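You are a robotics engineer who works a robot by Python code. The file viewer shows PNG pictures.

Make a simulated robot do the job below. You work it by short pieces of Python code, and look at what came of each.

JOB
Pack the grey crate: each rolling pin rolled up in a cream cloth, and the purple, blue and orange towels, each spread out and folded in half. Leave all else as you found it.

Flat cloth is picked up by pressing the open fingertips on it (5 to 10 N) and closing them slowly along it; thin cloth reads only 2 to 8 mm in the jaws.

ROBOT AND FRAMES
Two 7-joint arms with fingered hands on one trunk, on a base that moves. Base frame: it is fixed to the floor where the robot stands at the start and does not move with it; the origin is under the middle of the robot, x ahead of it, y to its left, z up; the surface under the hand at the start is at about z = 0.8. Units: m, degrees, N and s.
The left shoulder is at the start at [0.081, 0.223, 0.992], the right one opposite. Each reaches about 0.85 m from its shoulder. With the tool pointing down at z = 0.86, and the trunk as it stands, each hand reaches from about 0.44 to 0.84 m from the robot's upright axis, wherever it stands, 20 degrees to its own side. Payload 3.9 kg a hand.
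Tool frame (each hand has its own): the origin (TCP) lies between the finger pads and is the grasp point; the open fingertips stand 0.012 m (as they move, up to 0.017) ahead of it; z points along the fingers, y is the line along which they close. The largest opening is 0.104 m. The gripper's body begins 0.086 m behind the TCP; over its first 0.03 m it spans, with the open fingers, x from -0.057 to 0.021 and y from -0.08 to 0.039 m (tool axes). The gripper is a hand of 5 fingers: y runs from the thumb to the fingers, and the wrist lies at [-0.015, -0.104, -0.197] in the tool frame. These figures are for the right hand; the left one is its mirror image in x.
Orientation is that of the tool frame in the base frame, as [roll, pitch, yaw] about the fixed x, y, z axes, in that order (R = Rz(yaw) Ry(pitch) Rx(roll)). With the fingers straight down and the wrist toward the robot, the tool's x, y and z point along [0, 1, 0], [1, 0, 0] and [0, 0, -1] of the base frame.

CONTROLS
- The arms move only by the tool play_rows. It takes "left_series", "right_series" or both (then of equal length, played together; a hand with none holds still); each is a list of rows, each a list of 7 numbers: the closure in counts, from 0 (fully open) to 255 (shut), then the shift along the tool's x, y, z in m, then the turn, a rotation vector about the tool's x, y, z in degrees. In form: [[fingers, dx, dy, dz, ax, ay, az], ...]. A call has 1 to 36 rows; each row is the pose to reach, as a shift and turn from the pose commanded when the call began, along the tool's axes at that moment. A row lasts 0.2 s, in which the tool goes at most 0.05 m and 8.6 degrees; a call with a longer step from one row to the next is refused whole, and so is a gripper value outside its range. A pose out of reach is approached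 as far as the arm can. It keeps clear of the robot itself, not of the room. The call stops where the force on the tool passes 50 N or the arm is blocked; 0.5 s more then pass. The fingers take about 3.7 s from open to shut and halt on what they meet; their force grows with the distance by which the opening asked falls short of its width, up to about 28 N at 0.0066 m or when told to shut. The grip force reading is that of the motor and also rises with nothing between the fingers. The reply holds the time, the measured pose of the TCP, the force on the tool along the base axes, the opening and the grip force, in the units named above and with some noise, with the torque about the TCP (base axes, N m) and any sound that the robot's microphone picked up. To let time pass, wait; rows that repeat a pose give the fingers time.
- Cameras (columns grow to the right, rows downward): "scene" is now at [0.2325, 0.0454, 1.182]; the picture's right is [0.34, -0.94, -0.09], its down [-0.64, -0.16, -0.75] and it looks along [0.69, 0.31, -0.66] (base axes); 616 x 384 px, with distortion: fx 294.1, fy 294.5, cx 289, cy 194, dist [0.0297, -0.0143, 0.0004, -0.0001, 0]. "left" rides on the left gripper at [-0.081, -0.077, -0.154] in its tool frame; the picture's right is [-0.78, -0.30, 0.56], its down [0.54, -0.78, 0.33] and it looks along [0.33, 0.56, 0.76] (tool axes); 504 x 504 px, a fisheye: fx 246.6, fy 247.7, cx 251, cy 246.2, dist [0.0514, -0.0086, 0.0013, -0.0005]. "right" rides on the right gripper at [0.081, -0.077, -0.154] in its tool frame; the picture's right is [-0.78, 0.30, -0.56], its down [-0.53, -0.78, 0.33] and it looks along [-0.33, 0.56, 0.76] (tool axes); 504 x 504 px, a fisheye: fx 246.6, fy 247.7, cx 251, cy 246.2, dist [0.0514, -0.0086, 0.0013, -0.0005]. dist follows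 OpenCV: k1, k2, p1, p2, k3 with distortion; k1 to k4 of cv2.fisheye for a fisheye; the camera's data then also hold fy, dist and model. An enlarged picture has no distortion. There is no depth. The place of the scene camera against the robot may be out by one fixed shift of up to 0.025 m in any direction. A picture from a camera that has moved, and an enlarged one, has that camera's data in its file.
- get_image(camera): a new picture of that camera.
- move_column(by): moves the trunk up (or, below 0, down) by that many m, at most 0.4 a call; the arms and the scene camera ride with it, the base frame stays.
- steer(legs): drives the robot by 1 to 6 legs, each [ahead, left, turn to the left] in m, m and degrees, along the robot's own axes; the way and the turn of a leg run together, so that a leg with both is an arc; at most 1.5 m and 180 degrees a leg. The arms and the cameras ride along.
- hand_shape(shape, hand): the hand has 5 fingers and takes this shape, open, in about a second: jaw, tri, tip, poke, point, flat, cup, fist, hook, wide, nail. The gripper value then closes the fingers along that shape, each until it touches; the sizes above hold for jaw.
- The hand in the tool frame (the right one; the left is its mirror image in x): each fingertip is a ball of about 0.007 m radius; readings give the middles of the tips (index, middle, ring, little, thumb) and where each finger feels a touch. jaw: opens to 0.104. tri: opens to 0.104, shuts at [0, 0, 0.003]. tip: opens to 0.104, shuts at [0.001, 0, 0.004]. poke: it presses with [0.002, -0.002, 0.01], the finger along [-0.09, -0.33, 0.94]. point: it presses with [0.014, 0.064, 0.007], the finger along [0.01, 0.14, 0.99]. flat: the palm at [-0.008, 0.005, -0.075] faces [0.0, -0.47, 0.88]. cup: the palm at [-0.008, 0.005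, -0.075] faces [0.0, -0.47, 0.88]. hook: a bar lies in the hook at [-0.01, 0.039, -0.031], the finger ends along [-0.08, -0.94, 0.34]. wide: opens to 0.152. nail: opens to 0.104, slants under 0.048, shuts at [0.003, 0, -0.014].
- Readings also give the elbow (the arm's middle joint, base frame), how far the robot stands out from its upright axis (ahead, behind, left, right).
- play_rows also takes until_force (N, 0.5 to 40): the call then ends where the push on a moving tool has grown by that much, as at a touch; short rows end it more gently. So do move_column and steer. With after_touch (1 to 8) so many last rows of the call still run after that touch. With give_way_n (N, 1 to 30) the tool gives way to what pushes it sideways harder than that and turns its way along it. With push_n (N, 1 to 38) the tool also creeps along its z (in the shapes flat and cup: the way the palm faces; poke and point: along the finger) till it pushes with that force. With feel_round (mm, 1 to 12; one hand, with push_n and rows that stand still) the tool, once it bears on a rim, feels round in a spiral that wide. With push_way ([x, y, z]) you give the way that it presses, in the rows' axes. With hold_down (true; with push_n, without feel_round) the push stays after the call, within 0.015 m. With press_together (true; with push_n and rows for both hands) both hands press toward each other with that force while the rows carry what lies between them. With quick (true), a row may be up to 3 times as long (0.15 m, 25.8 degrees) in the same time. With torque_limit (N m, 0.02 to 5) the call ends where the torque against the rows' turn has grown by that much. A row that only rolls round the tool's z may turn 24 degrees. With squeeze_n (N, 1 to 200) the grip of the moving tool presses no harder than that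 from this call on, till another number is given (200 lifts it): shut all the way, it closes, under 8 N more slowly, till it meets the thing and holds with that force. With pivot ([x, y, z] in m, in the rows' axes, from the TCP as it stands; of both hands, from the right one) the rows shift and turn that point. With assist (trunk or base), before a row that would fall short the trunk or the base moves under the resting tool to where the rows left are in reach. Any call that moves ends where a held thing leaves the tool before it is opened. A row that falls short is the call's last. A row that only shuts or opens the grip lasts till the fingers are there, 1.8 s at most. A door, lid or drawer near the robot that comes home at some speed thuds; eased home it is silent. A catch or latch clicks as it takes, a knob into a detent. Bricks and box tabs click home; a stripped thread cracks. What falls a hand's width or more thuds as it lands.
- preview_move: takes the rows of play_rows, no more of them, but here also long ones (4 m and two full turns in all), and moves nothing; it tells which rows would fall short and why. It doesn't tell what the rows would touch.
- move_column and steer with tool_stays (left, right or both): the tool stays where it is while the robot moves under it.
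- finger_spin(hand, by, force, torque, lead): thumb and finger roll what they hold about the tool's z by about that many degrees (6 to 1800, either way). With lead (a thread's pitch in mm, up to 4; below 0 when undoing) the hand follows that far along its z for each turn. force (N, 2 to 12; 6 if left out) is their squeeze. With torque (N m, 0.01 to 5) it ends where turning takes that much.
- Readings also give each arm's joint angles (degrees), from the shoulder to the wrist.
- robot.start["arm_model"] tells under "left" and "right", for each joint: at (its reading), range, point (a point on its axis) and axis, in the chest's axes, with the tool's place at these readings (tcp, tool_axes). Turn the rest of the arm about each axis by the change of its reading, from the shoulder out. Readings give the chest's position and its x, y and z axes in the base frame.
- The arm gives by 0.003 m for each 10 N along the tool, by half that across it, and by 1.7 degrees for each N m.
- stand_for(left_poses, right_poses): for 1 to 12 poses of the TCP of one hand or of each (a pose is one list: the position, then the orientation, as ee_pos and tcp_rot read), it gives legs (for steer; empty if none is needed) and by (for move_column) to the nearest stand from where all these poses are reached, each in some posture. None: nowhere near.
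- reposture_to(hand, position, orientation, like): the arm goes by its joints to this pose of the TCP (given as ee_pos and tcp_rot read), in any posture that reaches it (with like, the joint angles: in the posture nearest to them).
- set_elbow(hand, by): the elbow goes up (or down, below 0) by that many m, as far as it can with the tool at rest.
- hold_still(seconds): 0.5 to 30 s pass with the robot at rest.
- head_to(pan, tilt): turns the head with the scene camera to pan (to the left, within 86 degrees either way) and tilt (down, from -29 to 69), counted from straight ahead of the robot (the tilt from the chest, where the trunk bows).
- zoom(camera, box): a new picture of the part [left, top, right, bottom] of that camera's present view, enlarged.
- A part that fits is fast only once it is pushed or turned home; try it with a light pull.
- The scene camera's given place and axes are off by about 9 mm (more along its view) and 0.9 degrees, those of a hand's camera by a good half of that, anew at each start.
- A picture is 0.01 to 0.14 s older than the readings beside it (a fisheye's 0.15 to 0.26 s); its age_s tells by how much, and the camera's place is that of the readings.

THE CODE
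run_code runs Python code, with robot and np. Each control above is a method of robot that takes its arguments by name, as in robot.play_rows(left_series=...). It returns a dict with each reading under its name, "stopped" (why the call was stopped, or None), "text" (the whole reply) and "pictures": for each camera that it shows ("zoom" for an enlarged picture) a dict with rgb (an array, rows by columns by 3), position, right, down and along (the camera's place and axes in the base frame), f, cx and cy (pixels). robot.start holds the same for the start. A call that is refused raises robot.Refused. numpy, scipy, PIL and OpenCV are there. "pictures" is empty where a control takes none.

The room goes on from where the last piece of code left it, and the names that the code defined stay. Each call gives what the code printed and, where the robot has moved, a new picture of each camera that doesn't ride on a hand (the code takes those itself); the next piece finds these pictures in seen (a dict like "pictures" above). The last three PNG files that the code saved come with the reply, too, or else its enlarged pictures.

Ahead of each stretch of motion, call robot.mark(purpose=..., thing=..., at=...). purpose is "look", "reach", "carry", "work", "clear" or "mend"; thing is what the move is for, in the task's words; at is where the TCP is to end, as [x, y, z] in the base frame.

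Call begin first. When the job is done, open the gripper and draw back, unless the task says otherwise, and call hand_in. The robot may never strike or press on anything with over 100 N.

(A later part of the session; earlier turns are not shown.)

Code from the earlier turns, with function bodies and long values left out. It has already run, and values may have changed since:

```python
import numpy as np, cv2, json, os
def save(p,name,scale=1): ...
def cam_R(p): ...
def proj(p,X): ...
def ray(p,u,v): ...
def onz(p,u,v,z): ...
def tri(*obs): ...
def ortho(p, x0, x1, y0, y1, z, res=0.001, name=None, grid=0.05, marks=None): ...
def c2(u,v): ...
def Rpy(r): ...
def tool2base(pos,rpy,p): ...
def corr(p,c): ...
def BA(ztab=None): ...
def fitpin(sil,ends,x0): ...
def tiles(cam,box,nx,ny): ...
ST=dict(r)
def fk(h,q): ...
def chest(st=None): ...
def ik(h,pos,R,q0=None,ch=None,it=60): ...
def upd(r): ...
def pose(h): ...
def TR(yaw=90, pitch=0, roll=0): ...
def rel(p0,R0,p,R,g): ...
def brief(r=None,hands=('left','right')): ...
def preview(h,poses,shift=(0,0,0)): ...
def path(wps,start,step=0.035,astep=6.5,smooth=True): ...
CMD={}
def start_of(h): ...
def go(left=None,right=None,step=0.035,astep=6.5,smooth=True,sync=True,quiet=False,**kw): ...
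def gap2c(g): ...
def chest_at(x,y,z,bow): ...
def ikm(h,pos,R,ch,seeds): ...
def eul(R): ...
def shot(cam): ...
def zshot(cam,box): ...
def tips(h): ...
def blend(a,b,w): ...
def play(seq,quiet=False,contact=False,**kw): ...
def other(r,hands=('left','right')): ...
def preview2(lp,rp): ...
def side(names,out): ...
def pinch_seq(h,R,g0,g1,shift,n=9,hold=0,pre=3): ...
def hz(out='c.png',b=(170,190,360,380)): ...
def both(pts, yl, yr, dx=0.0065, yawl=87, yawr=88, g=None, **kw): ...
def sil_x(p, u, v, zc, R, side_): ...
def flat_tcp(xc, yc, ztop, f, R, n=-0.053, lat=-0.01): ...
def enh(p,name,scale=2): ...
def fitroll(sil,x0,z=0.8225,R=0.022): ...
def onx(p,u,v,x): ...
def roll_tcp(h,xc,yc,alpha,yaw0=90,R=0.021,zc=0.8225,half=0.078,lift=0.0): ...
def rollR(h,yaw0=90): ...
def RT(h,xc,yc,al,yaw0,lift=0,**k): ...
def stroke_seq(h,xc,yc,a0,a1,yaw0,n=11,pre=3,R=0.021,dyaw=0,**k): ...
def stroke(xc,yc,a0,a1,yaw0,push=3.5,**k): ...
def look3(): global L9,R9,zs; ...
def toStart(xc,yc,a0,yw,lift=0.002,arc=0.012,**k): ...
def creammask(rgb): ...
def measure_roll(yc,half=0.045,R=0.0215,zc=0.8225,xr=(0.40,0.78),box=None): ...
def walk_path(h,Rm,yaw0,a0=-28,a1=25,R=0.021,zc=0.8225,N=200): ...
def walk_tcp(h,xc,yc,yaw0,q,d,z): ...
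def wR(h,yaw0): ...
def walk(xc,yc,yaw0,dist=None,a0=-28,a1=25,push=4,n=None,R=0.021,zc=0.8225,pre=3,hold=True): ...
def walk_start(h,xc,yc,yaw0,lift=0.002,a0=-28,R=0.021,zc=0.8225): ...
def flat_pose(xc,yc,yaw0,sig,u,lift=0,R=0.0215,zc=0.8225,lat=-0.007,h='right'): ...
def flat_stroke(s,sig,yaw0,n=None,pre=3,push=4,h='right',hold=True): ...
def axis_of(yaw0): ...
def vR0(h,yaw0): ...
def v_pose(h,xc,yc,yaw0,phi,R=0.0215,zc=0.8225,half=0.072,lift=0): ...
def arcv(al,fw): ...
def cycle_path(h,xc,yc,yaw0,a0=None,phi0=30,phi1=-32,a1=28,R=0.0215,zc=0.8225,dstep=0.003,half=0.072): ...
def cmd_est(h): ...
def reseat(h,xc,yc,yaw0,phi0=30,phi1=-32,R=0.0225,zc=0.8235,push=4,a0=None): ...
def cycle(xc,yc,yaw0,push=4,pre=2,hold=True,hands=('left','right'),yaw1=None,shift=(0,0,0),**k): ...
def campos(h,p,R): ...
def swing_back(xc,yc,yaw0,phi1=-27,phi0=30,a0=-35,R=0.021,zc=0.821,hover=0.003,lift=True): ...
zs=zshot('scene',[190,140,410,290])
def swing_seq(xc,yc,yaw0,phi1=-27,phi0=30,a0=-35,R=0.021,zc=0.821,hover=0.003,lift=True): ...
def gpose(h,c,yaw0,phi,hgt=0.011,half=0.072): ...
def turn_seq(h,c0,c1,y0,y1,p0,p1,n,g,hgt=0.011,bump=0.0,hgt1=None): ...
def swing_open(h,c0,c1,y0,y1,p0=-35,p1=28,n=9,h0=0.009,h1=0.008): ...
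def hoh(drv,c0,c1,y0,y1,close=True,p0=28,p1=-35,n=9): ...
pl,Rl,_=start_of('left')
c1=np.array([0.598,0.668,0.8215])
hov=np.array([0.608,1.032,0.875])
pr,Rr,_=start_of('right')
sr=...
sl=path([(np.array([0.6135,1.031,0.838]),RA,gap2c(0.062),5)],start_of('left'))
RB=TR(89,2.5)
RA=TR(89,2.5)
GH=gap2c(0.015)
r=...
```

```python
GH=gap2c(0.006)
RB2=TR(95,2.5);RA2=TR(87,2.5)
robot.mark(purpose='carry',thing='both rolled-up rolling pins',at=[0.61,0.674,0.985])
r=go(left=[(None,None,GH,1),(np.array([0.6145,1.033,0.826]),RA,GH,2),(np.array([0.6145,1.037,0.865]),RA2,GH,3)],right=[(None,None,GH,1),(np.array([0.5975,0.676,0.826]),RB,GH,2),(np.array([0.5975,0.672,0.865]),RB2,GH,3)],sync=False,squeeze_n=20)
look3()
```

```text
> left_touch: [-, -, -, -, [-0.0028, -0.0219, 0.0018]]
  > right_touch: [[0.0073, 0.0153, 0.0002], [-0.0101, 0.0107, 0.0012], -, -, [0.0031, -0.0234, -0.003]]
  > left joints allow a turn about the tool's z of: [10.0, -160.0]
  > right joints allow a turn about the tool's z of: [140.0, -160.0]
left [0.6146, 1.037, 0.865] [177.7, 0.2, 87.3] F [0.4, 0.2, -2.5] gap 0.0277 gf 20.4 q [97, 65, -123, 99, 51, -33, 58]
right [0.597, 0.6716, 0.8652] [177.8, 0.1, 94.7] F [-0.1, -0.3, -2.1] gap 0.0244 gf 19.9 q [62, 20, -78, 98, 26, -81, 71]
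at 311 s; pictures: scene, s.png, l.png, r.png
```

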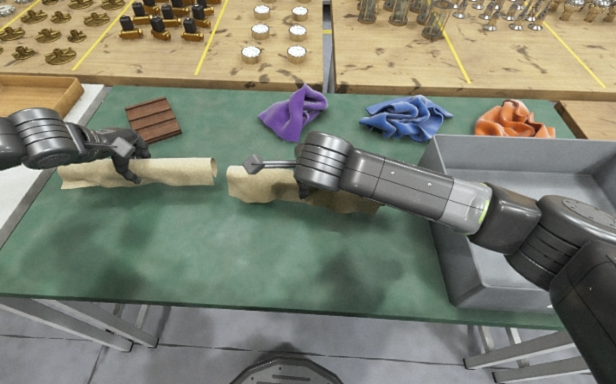

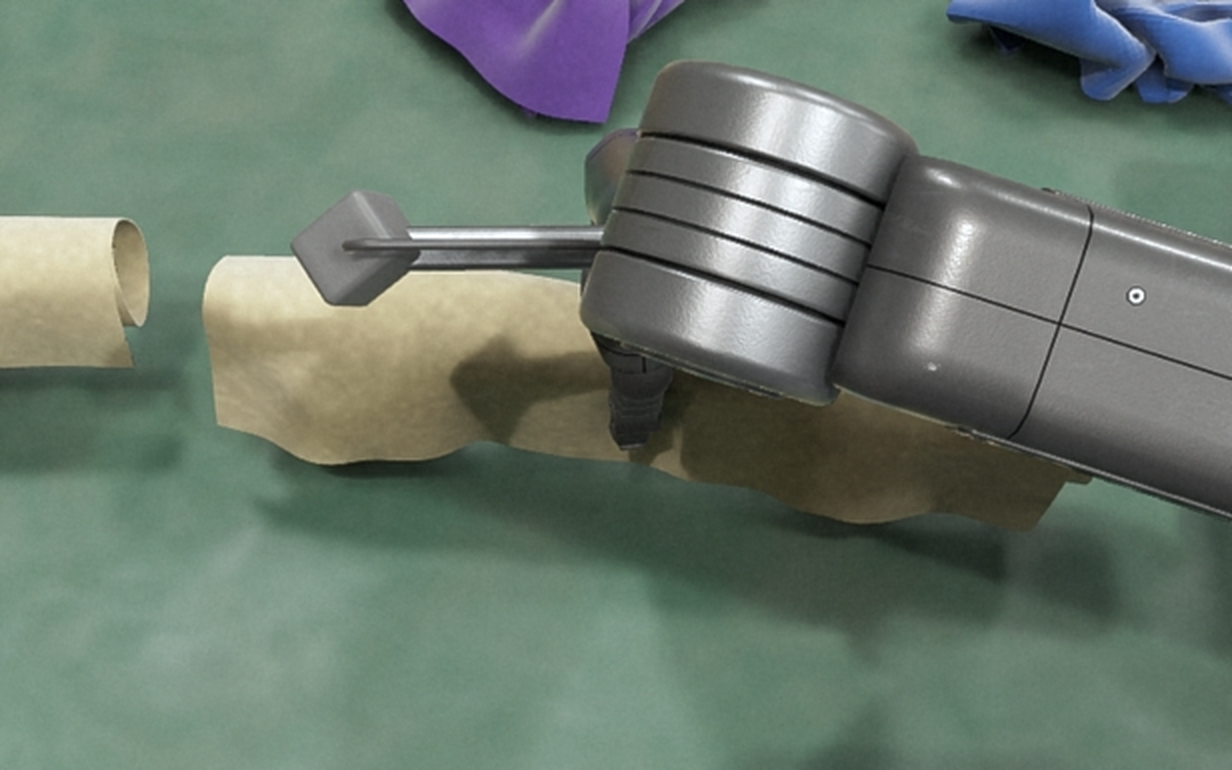

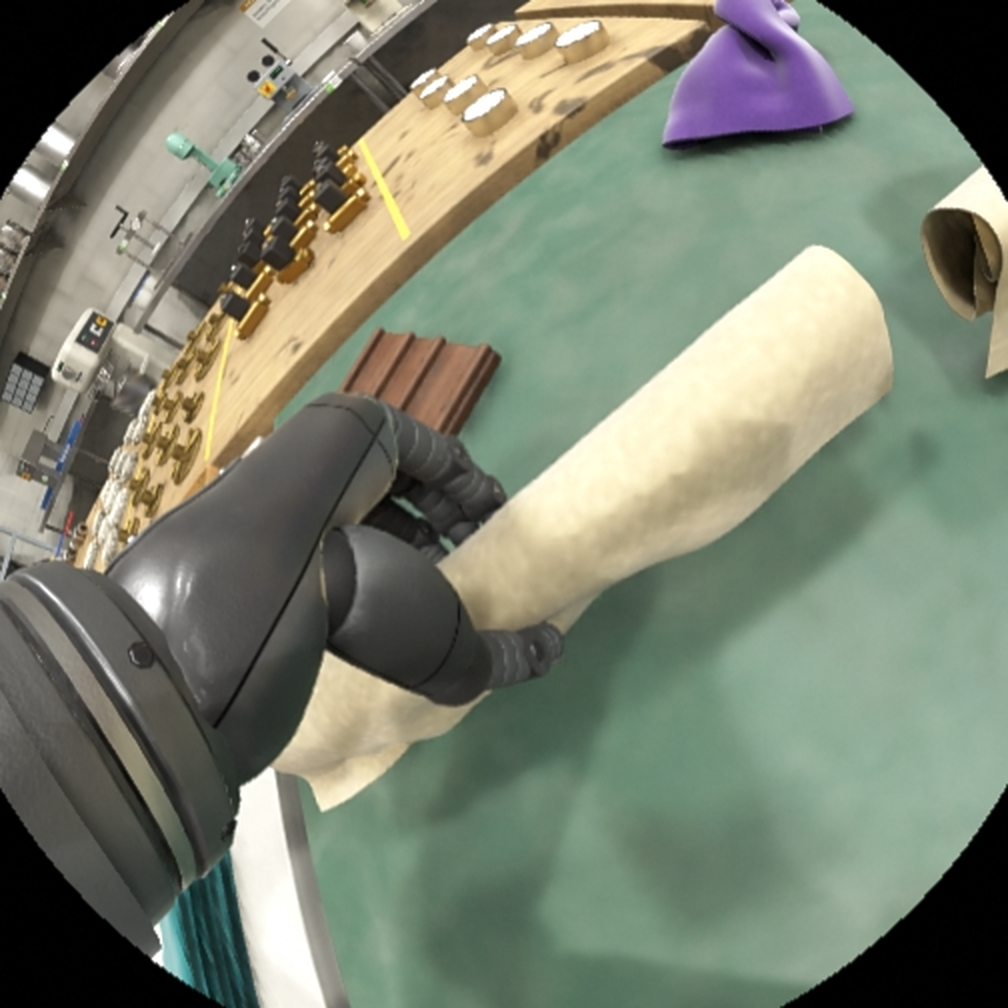

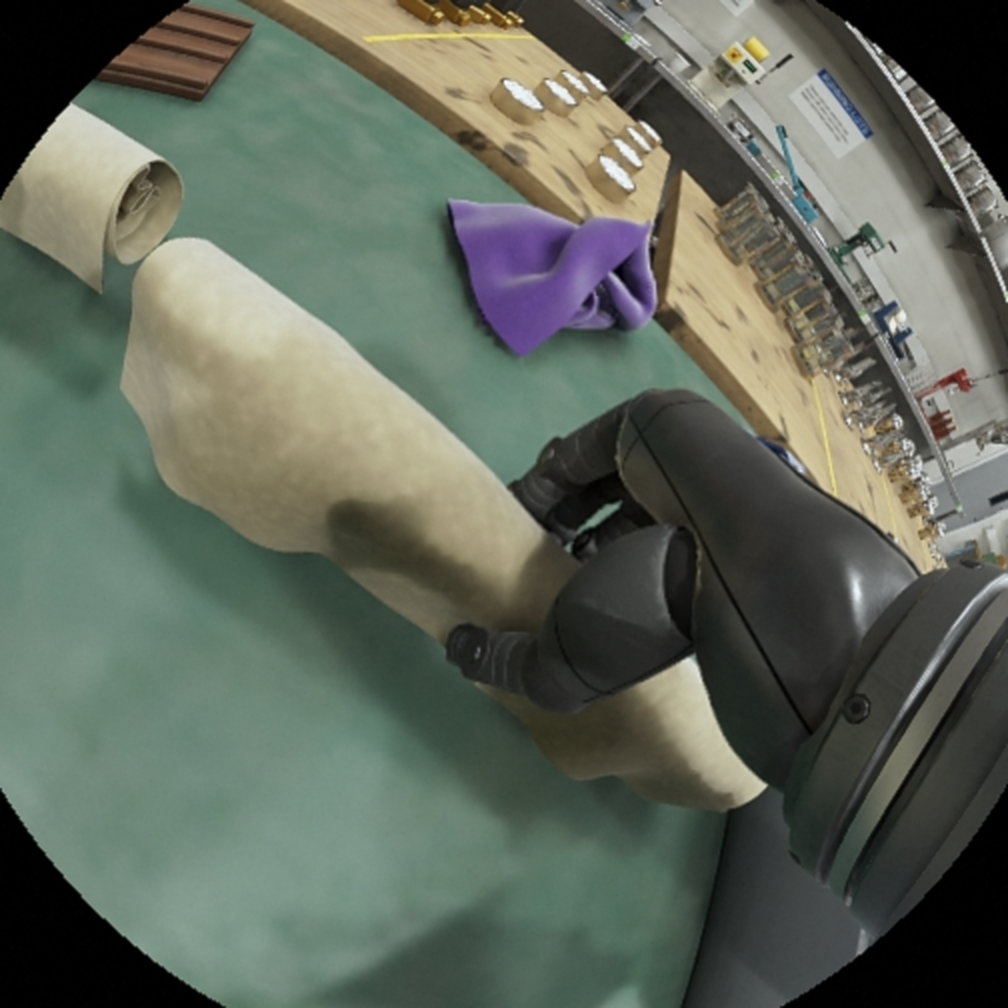

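```python
print(ST['chest position'],ST['robot x, y, heading'])
pl=np.array([0.60,1.04,0.995]);pr=np.array([0.645,0.672,0.995])
print(preview2([(pl,RA2)],[(pr,RB2)]))
r=go(left=[(pl,RA2,GH,6)],right=[(pr,RB2,GH,6)])
robot.mark(purpose='carry',thing='both rolled-up rolling pins',at=[0.645,0.187,0.995])
if not r['stopped']:
    r=other(robot.steer(legs=[[0.004,-0.485,0]]));brief(r);print(ST['robot x, y, heading'])
s=shot('scene');save(s,'full.png',2);L9=shot('left');R9=shot('right');save(L9,'l.png',2);save(R9,'r.png',2)
```

```text
[0.0736, 0.6798, 1.1965] [0.0938, 0.6749, -0.4]
every row is in reach
left fingertips at the last pose, as now bent (base frame): [[0.623, 1.033, 0.991], [0.623, 1.05, 0.992], [0.621, 1.067, 0.995], [0.619, 1.082, 1.008], [0.572, 1.037, 0.991]]
right fingertips at the last pose, as now bent (base frame): [[0.664, 0.679, 0.99], [0.663, 0.662, 0.991], [0.662, 0.645, 0.994], [0.662, 0.63, 1.007], [0.617, 0.673, 0.99]]
  > left_touch: [-, -, -, -, [-0.004, -0.0212, 0.001]]
  > right_touch: [[0.0072, 0.0146, 0.0002], [-0.0095, 0.011, 0.0006], -, -, [0.0033, -0.022, -0.0038]]
  > left joints allow a turn about the tool's z of: [180.0, -150.0]
  > right joints allow a turn about the tool's z of: [110.0, -130.0]
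left [0.6002, 1.0401, 0.9944] [177.7, 0.2, 87.3] F [0.3, 0.2, -2.3] gap 0.0286 gf 19.6 q [115, 72, -120, 107, 69, -49, 42]
right [0.6447, 0.6722, 0.994] [177.4, 0.1, 95.2] F [-0.1, -0.3, -2.2] gap 0.0241 gf 19.9 q [75, 17, -70, 93, 39, -87, 62]
  > left_touch: [-, -, -, -, [-0.0038, -0.0213, 0.0011]]
  > right_touch: [[0.0073, 0.0149, -0.0001], [-0.0091, 0.0104, 0.0012], -, -, [0.0034, -0.0221, -0.0014]]
left [0.5998, 0.5503, 0.9951] [177.7, 0.2, 87.2] F [0.1, 0.0, -2.2] gap 0.0286 gf 19.5 q [115, 72, -120, 107, 69, -49, 42]
right [0.6442, 0.1822, 0.994] [177.4, 0.1, 95.1] F [-0.3, -0.6, -2.2] gap 0.0238 gf 19.9 q [75, 17, -70, 93, 39, -87, 61]
[0.0941, 0.1886, -0.8]
at 332 s; pictures: scene, full.png, l.png, r.png
```

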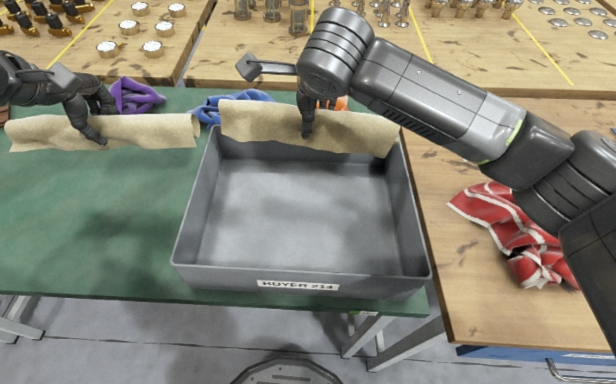

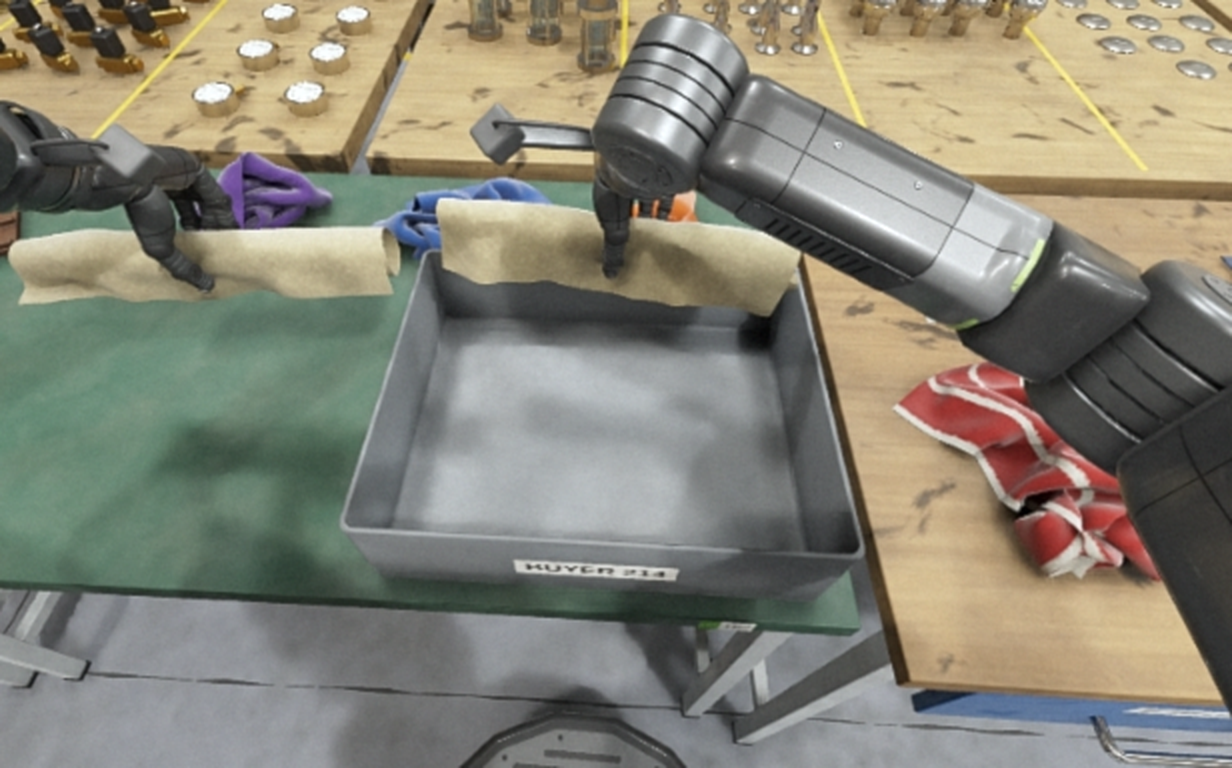

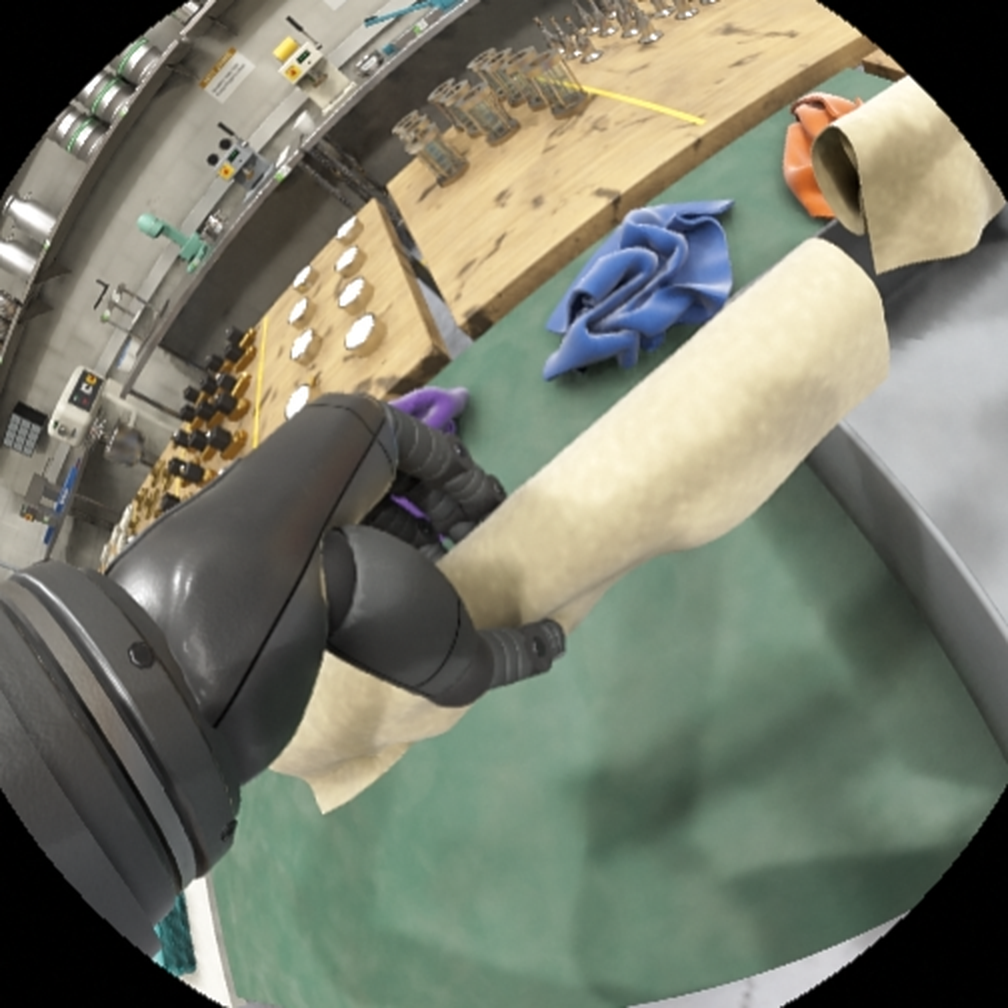

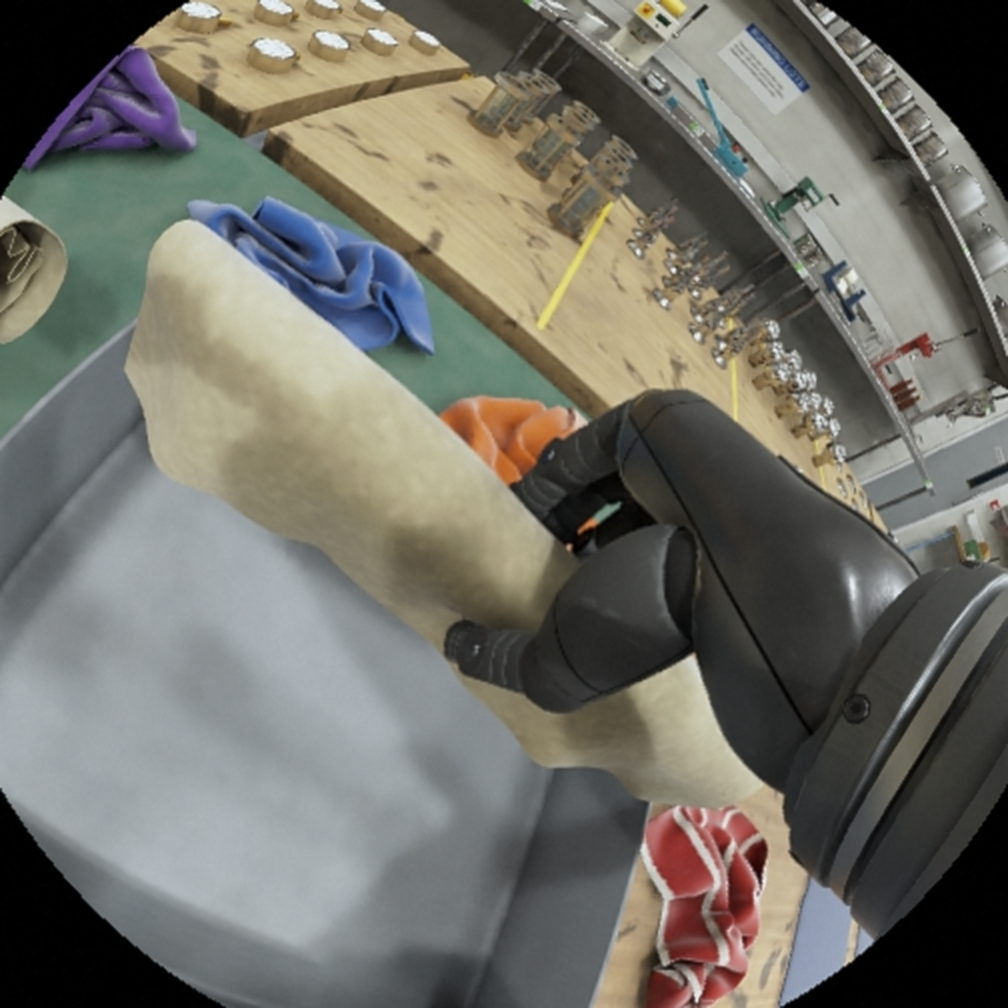

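```python
zc_=zshot('scene',[160,85,450,310]);save(zc_,'s.png',2)
for u,v in [(343,527),(863,555),(427,252)]: print('rim',onz(s,*c2(u,v),0.912).round(4))
for u,v in [(445,319),(770,330),(397,510),(802,540)]: print('floor',onz(s,*c2(u,v),0.807).round(4))
print('roll B left end',tri((s,*c2(439,202)),(L9,*c2(830,128))),tri((s,*c2(441,266)),(L9,*c2(877,274)),(R9,*c2(125,368))))
print('roll B right end',tri((s,*c2(799,255)),(R9,*c2(758,785))))
ortho(s,0.36,0.76,-0.06,0.44,0.807,0.0005,'o.png')
```

```text
rim [0.3856 0.3889 0.912 ]
rim [ 0.3901 -0.0238  0.912 ]
rim [0.7153 0.3933 0.912 ]
floor [0.7097 0.3914 0.807 ]
floor [ 0.7178 -0.0196  0.807 ]
floor [0.4479 0.3874 0.807 ]
floor [ 0.4433 -0.0168  0.807 ]
roll B left end (array([0.6552, 0.344 , 1.0287]), [0.0022, 0.0022]) (array([0.6347, 0.3485, 0.9669]), [0.0016, 0.0004, 0.0013])
roll B right end (array([0.6157, 0.0219, 1.0159]), [0.0001, 0.0001])
at 332 s; pictures: s.png, o.png
```

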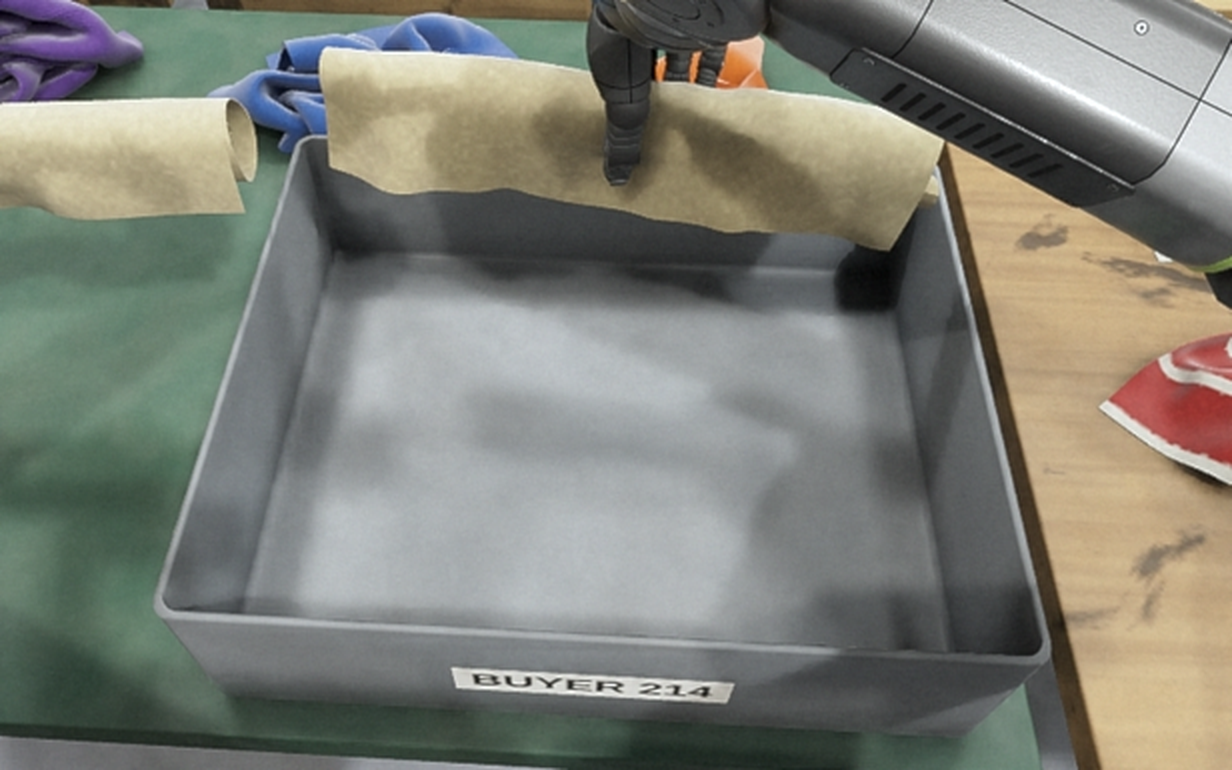

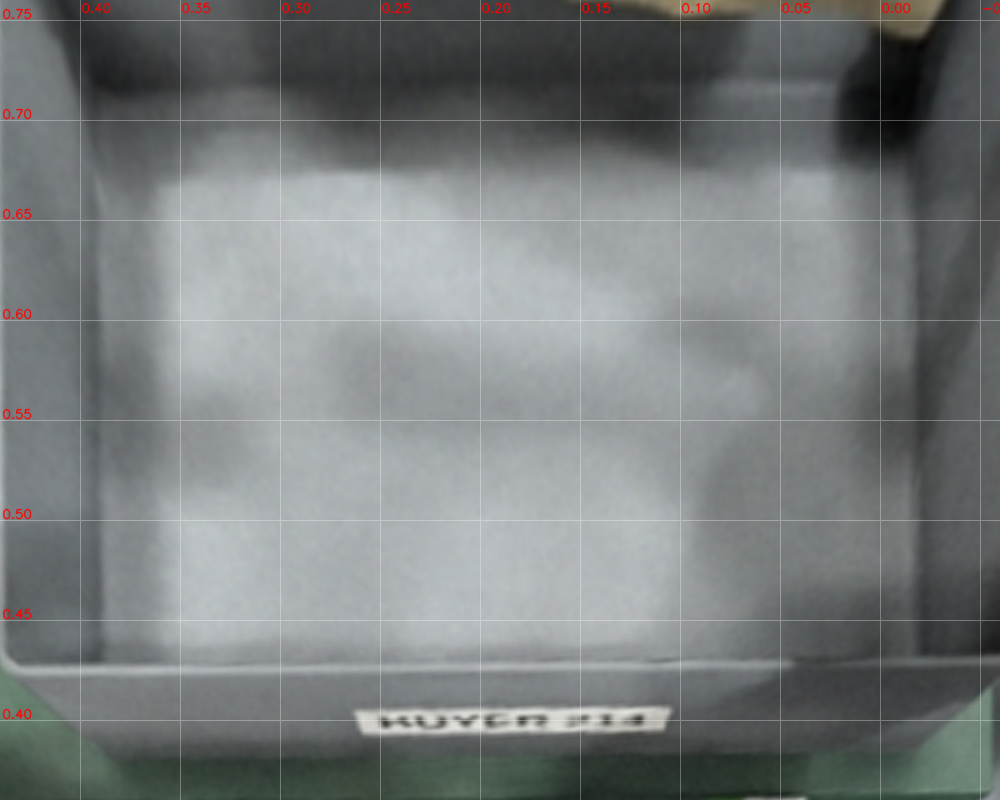

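```python
robot.mark(purpose='carry',thing='rolled-up right rolling pin into the grey crate',at=[0.635,0.184,0.824])
RB3=TR(98.5,6)
r=go(right=[(np.array([0.657,0.184,0.93]),RB3,GH,3),(np.array([0.660,0.184,0.872]),RB3,GH,3),(np.array([0.640,0.184,0.842]),TR(98.5,4),GH,3),(np.array([0.626,0.184,0.8275]),TR(98.5,2),GH,3)])
print(tips('right'))
s=shot('scene');zc_=zshot('scene',[190,120,430,270]);save(zc_,'s.png',2);R9=shot('right');save(R9,'r.png',2)
```

```text
> left_touch: [-, -, -, -, [-0.0045, -0.0208, 0.0006]]
  > right_touch: [[0.0075, 0.0155, -0.0006], [-0.0107, 0.011, 0.0008], -, -, [0.0038, -0.0217, -0.0023]]
  > right joints allow a turn about the tool's z of: [100.0, -120.0]
right [0.6262, 0.1845, 0.8272] [177.9, -0.1, 98.6] F [0.0, -0.2, -2.0] gap 0.0238 gf 20.2 q [60, 18, -78, 88, 25, -70, 64]
[[0.6431 0.1936 0.8228]
 [0.6432 0.1772 0.8237]
 [0.6454 0.1594 0.8269]
 [0.6462 0.1434 0.8393]
 [0.5979 0.1856 0.8233]]
at 336 s; pictures: scene, s.png, r.png
```

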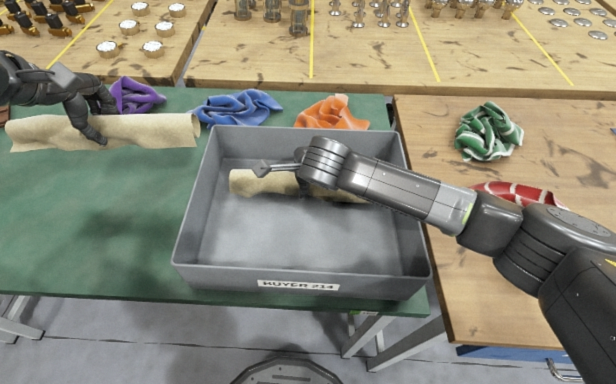

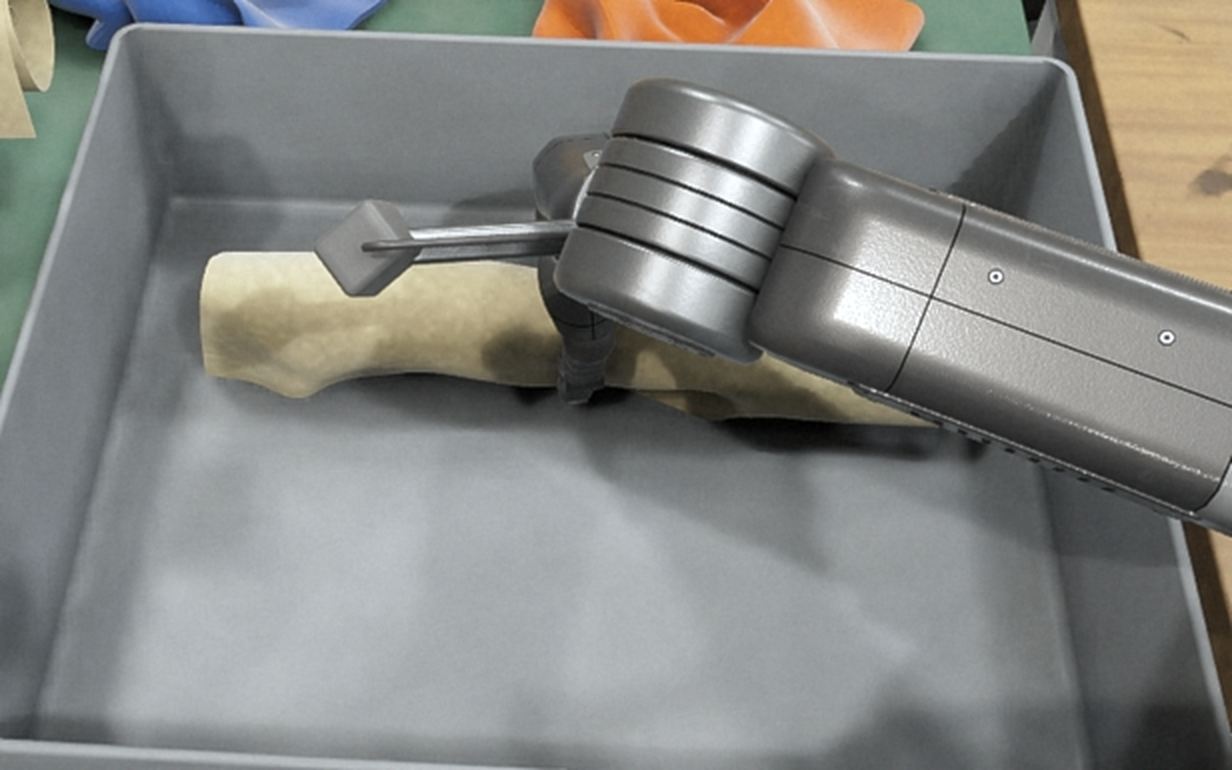

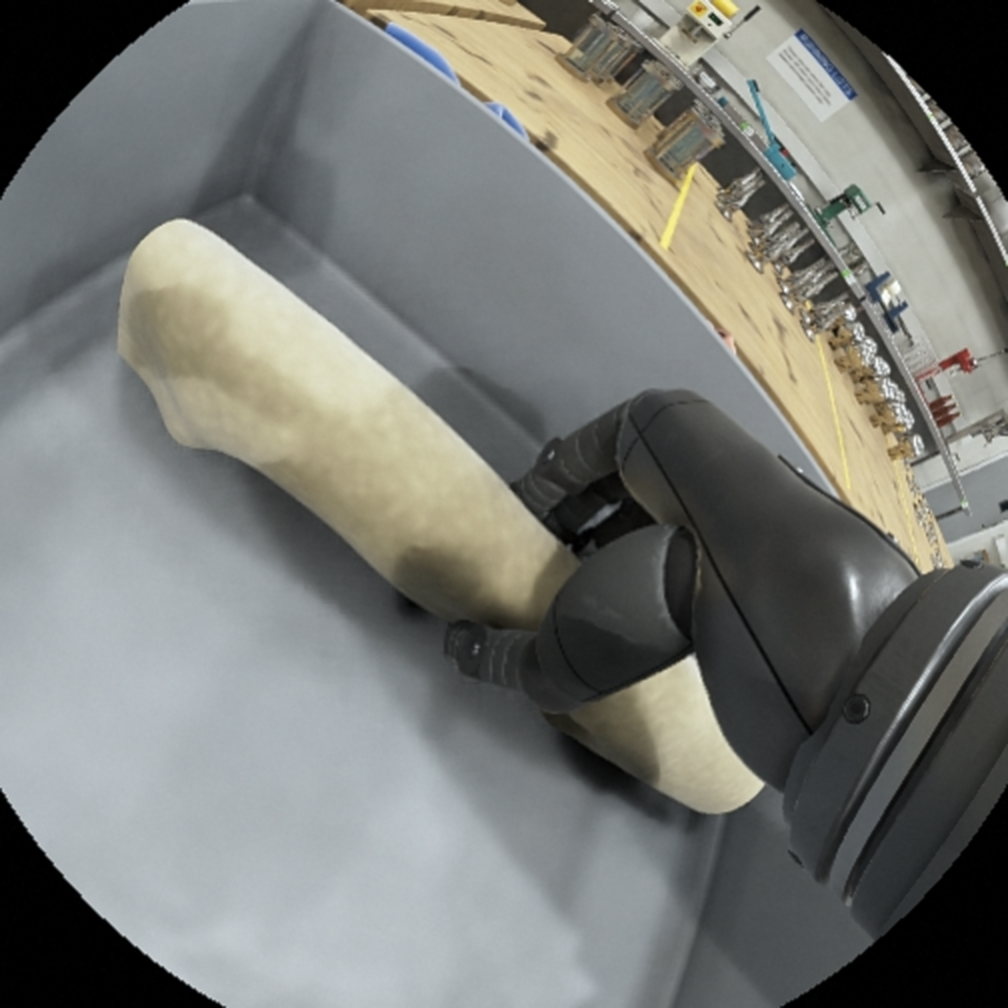

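```python
r=go(right=[(np.array([0.619,0.184,0.8215]),TR(98.5,2),GH,2),(np.array([0.617,0.184,0.8165]),TR(98.5,2),GH,2)],until_force=3.0)
print(tips('right'))
zc_=zshot('scene',[190,120,430,270]);save(zc_,'s.png',2);R9=shot('right');save(R9,'r.png',2)
```

```text
> left_touch: [-, -, -, -, [-0.0044, -0.0206, 0.0006]]
  > right_touch: [[0.0073, 0.0153, -0.0004], [-0.0104, 0.0112, 0.0005], -, -, [0.003, -0.0256, 0.004]]
  > right joints allow a turn about the tool's z of: [100.0, -120.0]
right [0.617, 0.1838, 0.8179] [177.9, 0.0, 98.6] F [0.3, 0.1, -0.4] gap 0.0238 gf 20.8 q [58, 18, -79, 89, 24, -70, 65]
[[0.6339 0.1929 0.8135]
 [0.634  0.1765 0.8144]
 [0.6362 0.1587 0.8177]
 [0.6381 0.1433 0.8299]
 [0.5889 0.1863 0.8138]]
at 342 s; pictures: scene, s.png, r.png
```

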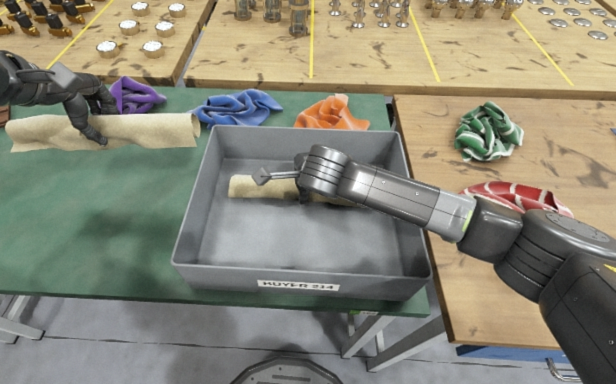

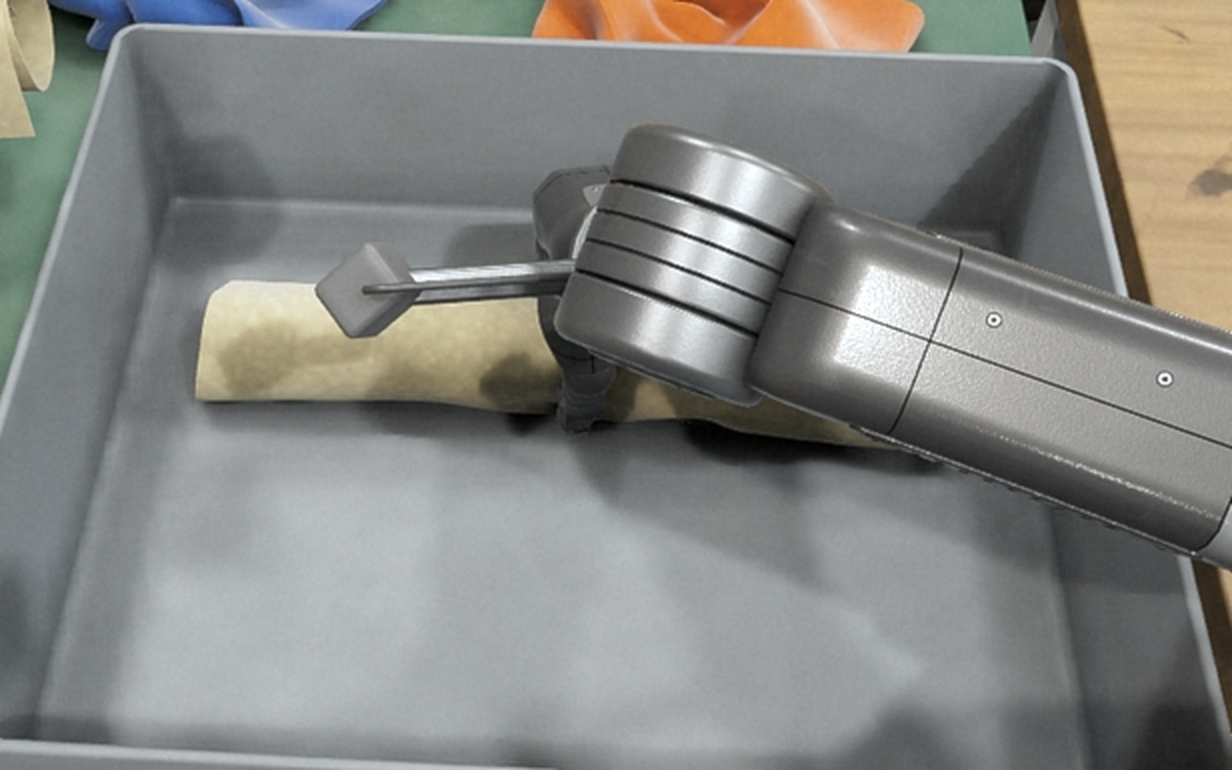

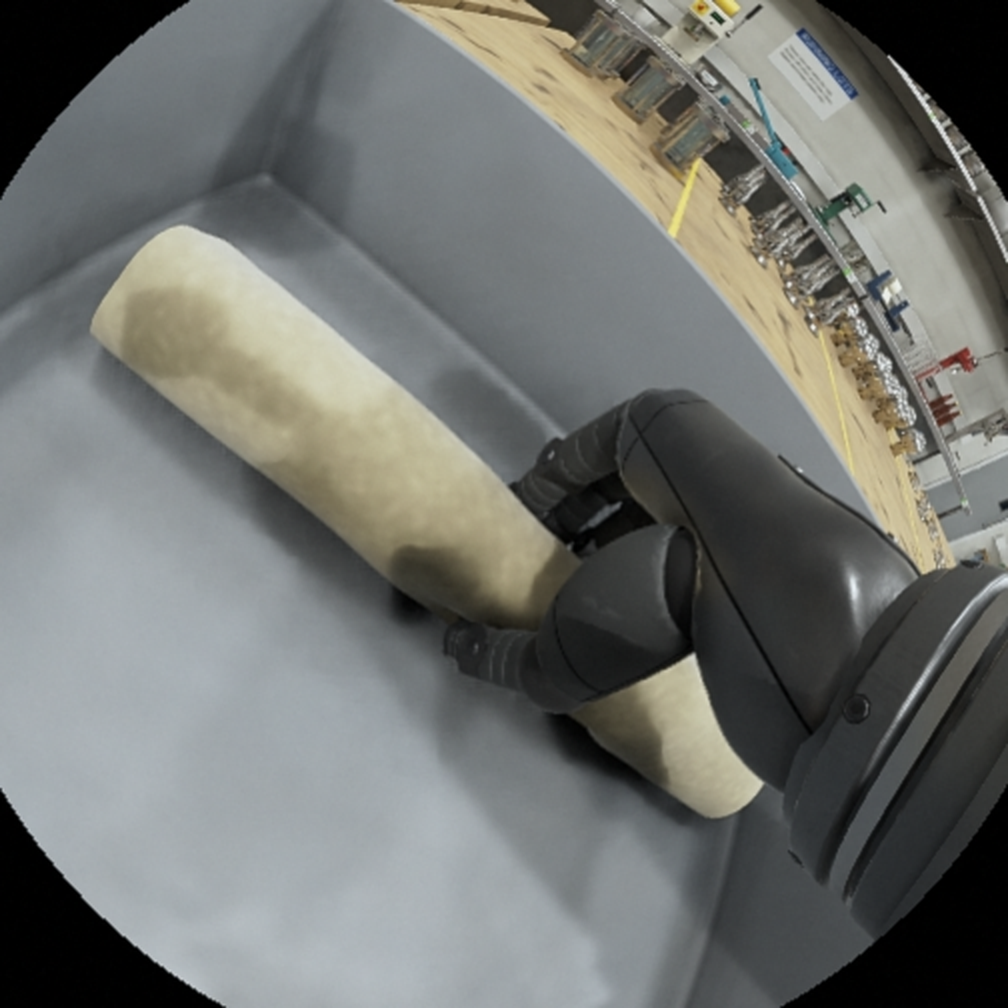

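```python
p,R,g=start_of('right')
robot.mark(purpose='carry',thing='rolled-up right rolling pin into the grey crate',at=[0.659,0.185,0.8205])
r=go(right=[(p+[0,0,0.001],R,gap2c(0.031),1),(np.array([0.659,0.185,0.8205]),TR(98,7),gap2c(0.031),5)],smooth=False)
robot.mark(purpose='clear',thing='rolled-up right rolling pin',at=[0.60,0.12,1.0])
r=go(right=[(np.array([0.655,0.185,0.8235]),TR(97,7),gap2c(0.054),2),(np.array([0.650,0.185,0.865]),TR(95,7),gap2c(0.056),3),(np.array([0.635,0.18,0.93]),TR(93,7),gap2c(0.056),2)],smooth=False)
zc_=zshot('scene',[190,120,430,270]);save(zc_,'s.png',2);R9=shot('right');save(R9,'r.png',2)
```

```text
> left_touch: [-, -, -, -, [-0.0041, -0.0208, 0.0011]]
  > right_touch: [[0.0067, 0.0192, 0.0019], -, -, -, [0.0052, -0.0284, 0.0125]]
  > right joints allow a turn about the tool's z of: [90.0, -110.0]
right [0.6588, 0.1845, 0.8201] [173.5, 0.0, 98.1] F [-0.8, -0.5, 2.0] gap 0.0325 gf 7.8 q [59, 16, -78, 82, 21, -64, 64]
  > left_touch: [-, -, -, -, [-0.0039, -0.0215, 0.0015]]
  > right joints allow a turn about the tool's z of: [130.0, -150.0]
right [0.6344, 0.18, 0.9292] [172.7, 0.0, 93.1] F [0.2, 0.1, 0.2] gap 0.0546 gf 0.1 q [66, 19, -74, 97, 26, -83, 68]
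at 346 s; pictures: scene, s.png, r.png
```

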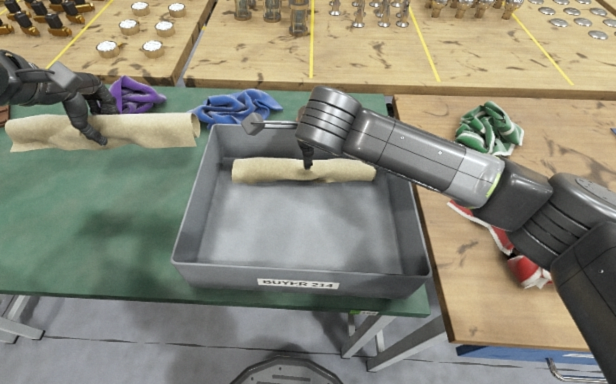

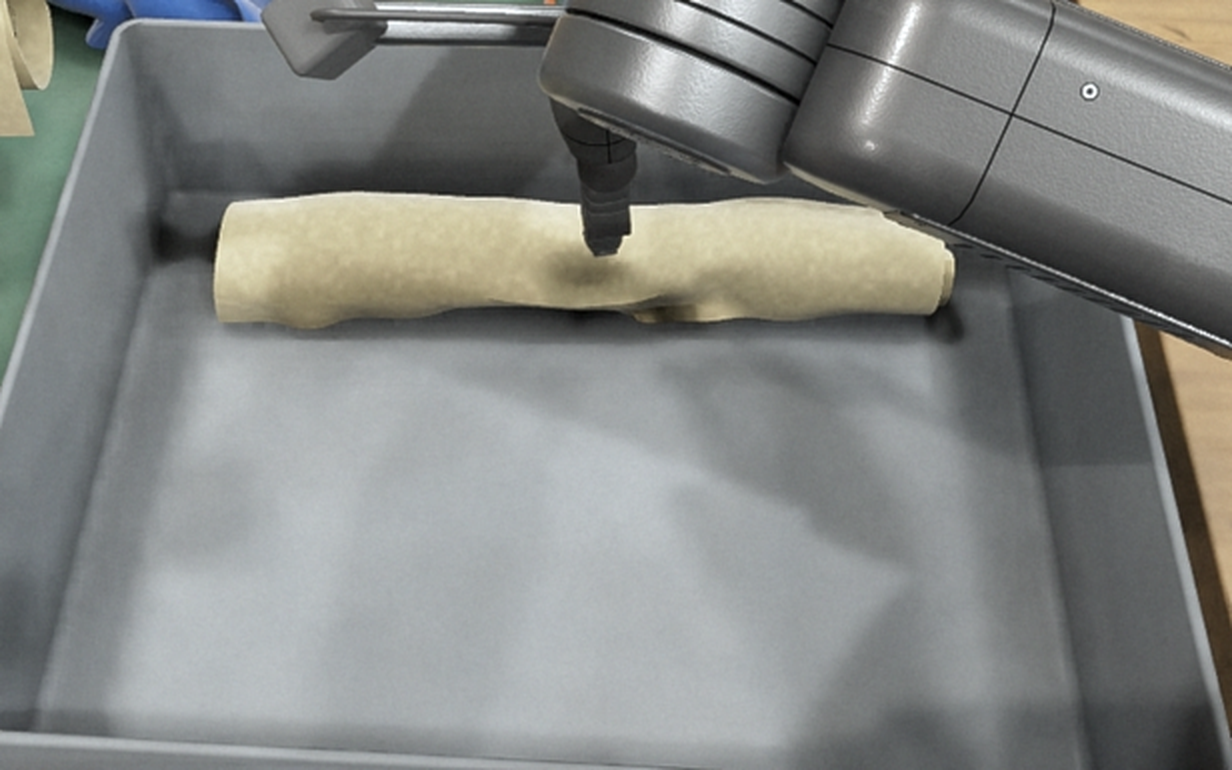

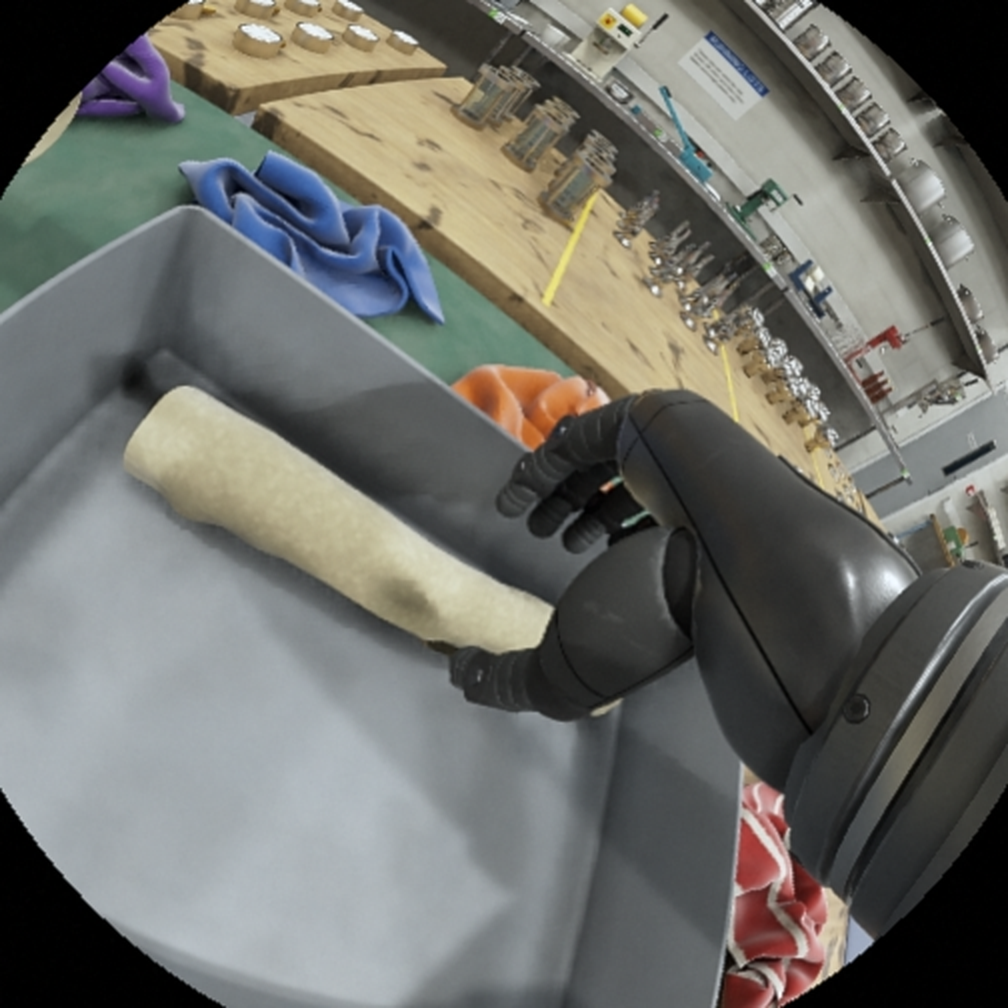

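```python
s=shot('scene');za=zshot('scene',[0,80,220,180]);save(za,'a.png',2);L9=shot('left')
fitroll([(s,[(100,230),(250,228),(370,227)]),(L9,[(540,470),(660,372),(780,268)])],[0.598,0.55,90],z=1.002,R=0.023)
print('ends',onz(s,*c2(14,258),1.002).round(4),onz(s,*c2(390,250),1.002).round(4))
fitroll([(zc_,[(400,194),(500,200),(700,204),(400,318),(520,304),(800,320)])],[0.665,0.185,90],z=0.827,R=0.025)
print('B ends',onz(zc_,*c2(218,262),0.827).round(4),onz(zc_,*c2(952,277),0.827).round(4))
print('rim',onz(zc_,*c2(113,24),0.912).round(4))
RA3=TR(87,4)
print(preview2([(np.array([0.60,0.37,0.995]),RA3),(np.array([0.60,0.19,0.98]),RA3),(np.array([0.60,0.185,0.87]),RA3),(np.array([0.56,0.185,0.82]),RA3)],[(np.array([0.58,0.08,1.0]),TR(90,7)),(np.array([0.52,-0.10,1.0]),TR(90,7))]+[(np.array([0.52,-0.10,1.0]),TR(90,7))]*2))
```

```text
x 0.5957 at y 0.55 yaw 95.3 [-0.0006 -0.0005 -0.0009  0.0014  0.0001  0.0001]
ends [0.5797 0.7152 1.002 ] [0.6137 0.3863 1.002 ]
x 0.669 at y 0.185 yaw 92.1 [ 0.0025  0.0007  0.0009  0.005  -0.0028  0.0016]
B ends [0.6552 0.3528 0.827 ] [0.6685 0.0143 0.827 ]
rim [0.7183 0.3978 0.912 ]
every row is in reach
left fingertips at the last pose, as now bent (base frame): [[0.583, 0.178, 0.816], [0.582, 0.195, 0.817], [0.581, 0.212, 0.82], [0.578, 0.227, 0.833], [0.533, 0.181, 0.815]]
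right fingertips at the last pose, as now bent (base frame): [[0.555, -0.093, 1.0], [0.555, -0.11, 1.0], [0.554, -0.127, 1.004], [0.555, -0.142, 1.016], [0.484, -0.099, 0.992]]
at 346 s; pictures: scene, a.png
```

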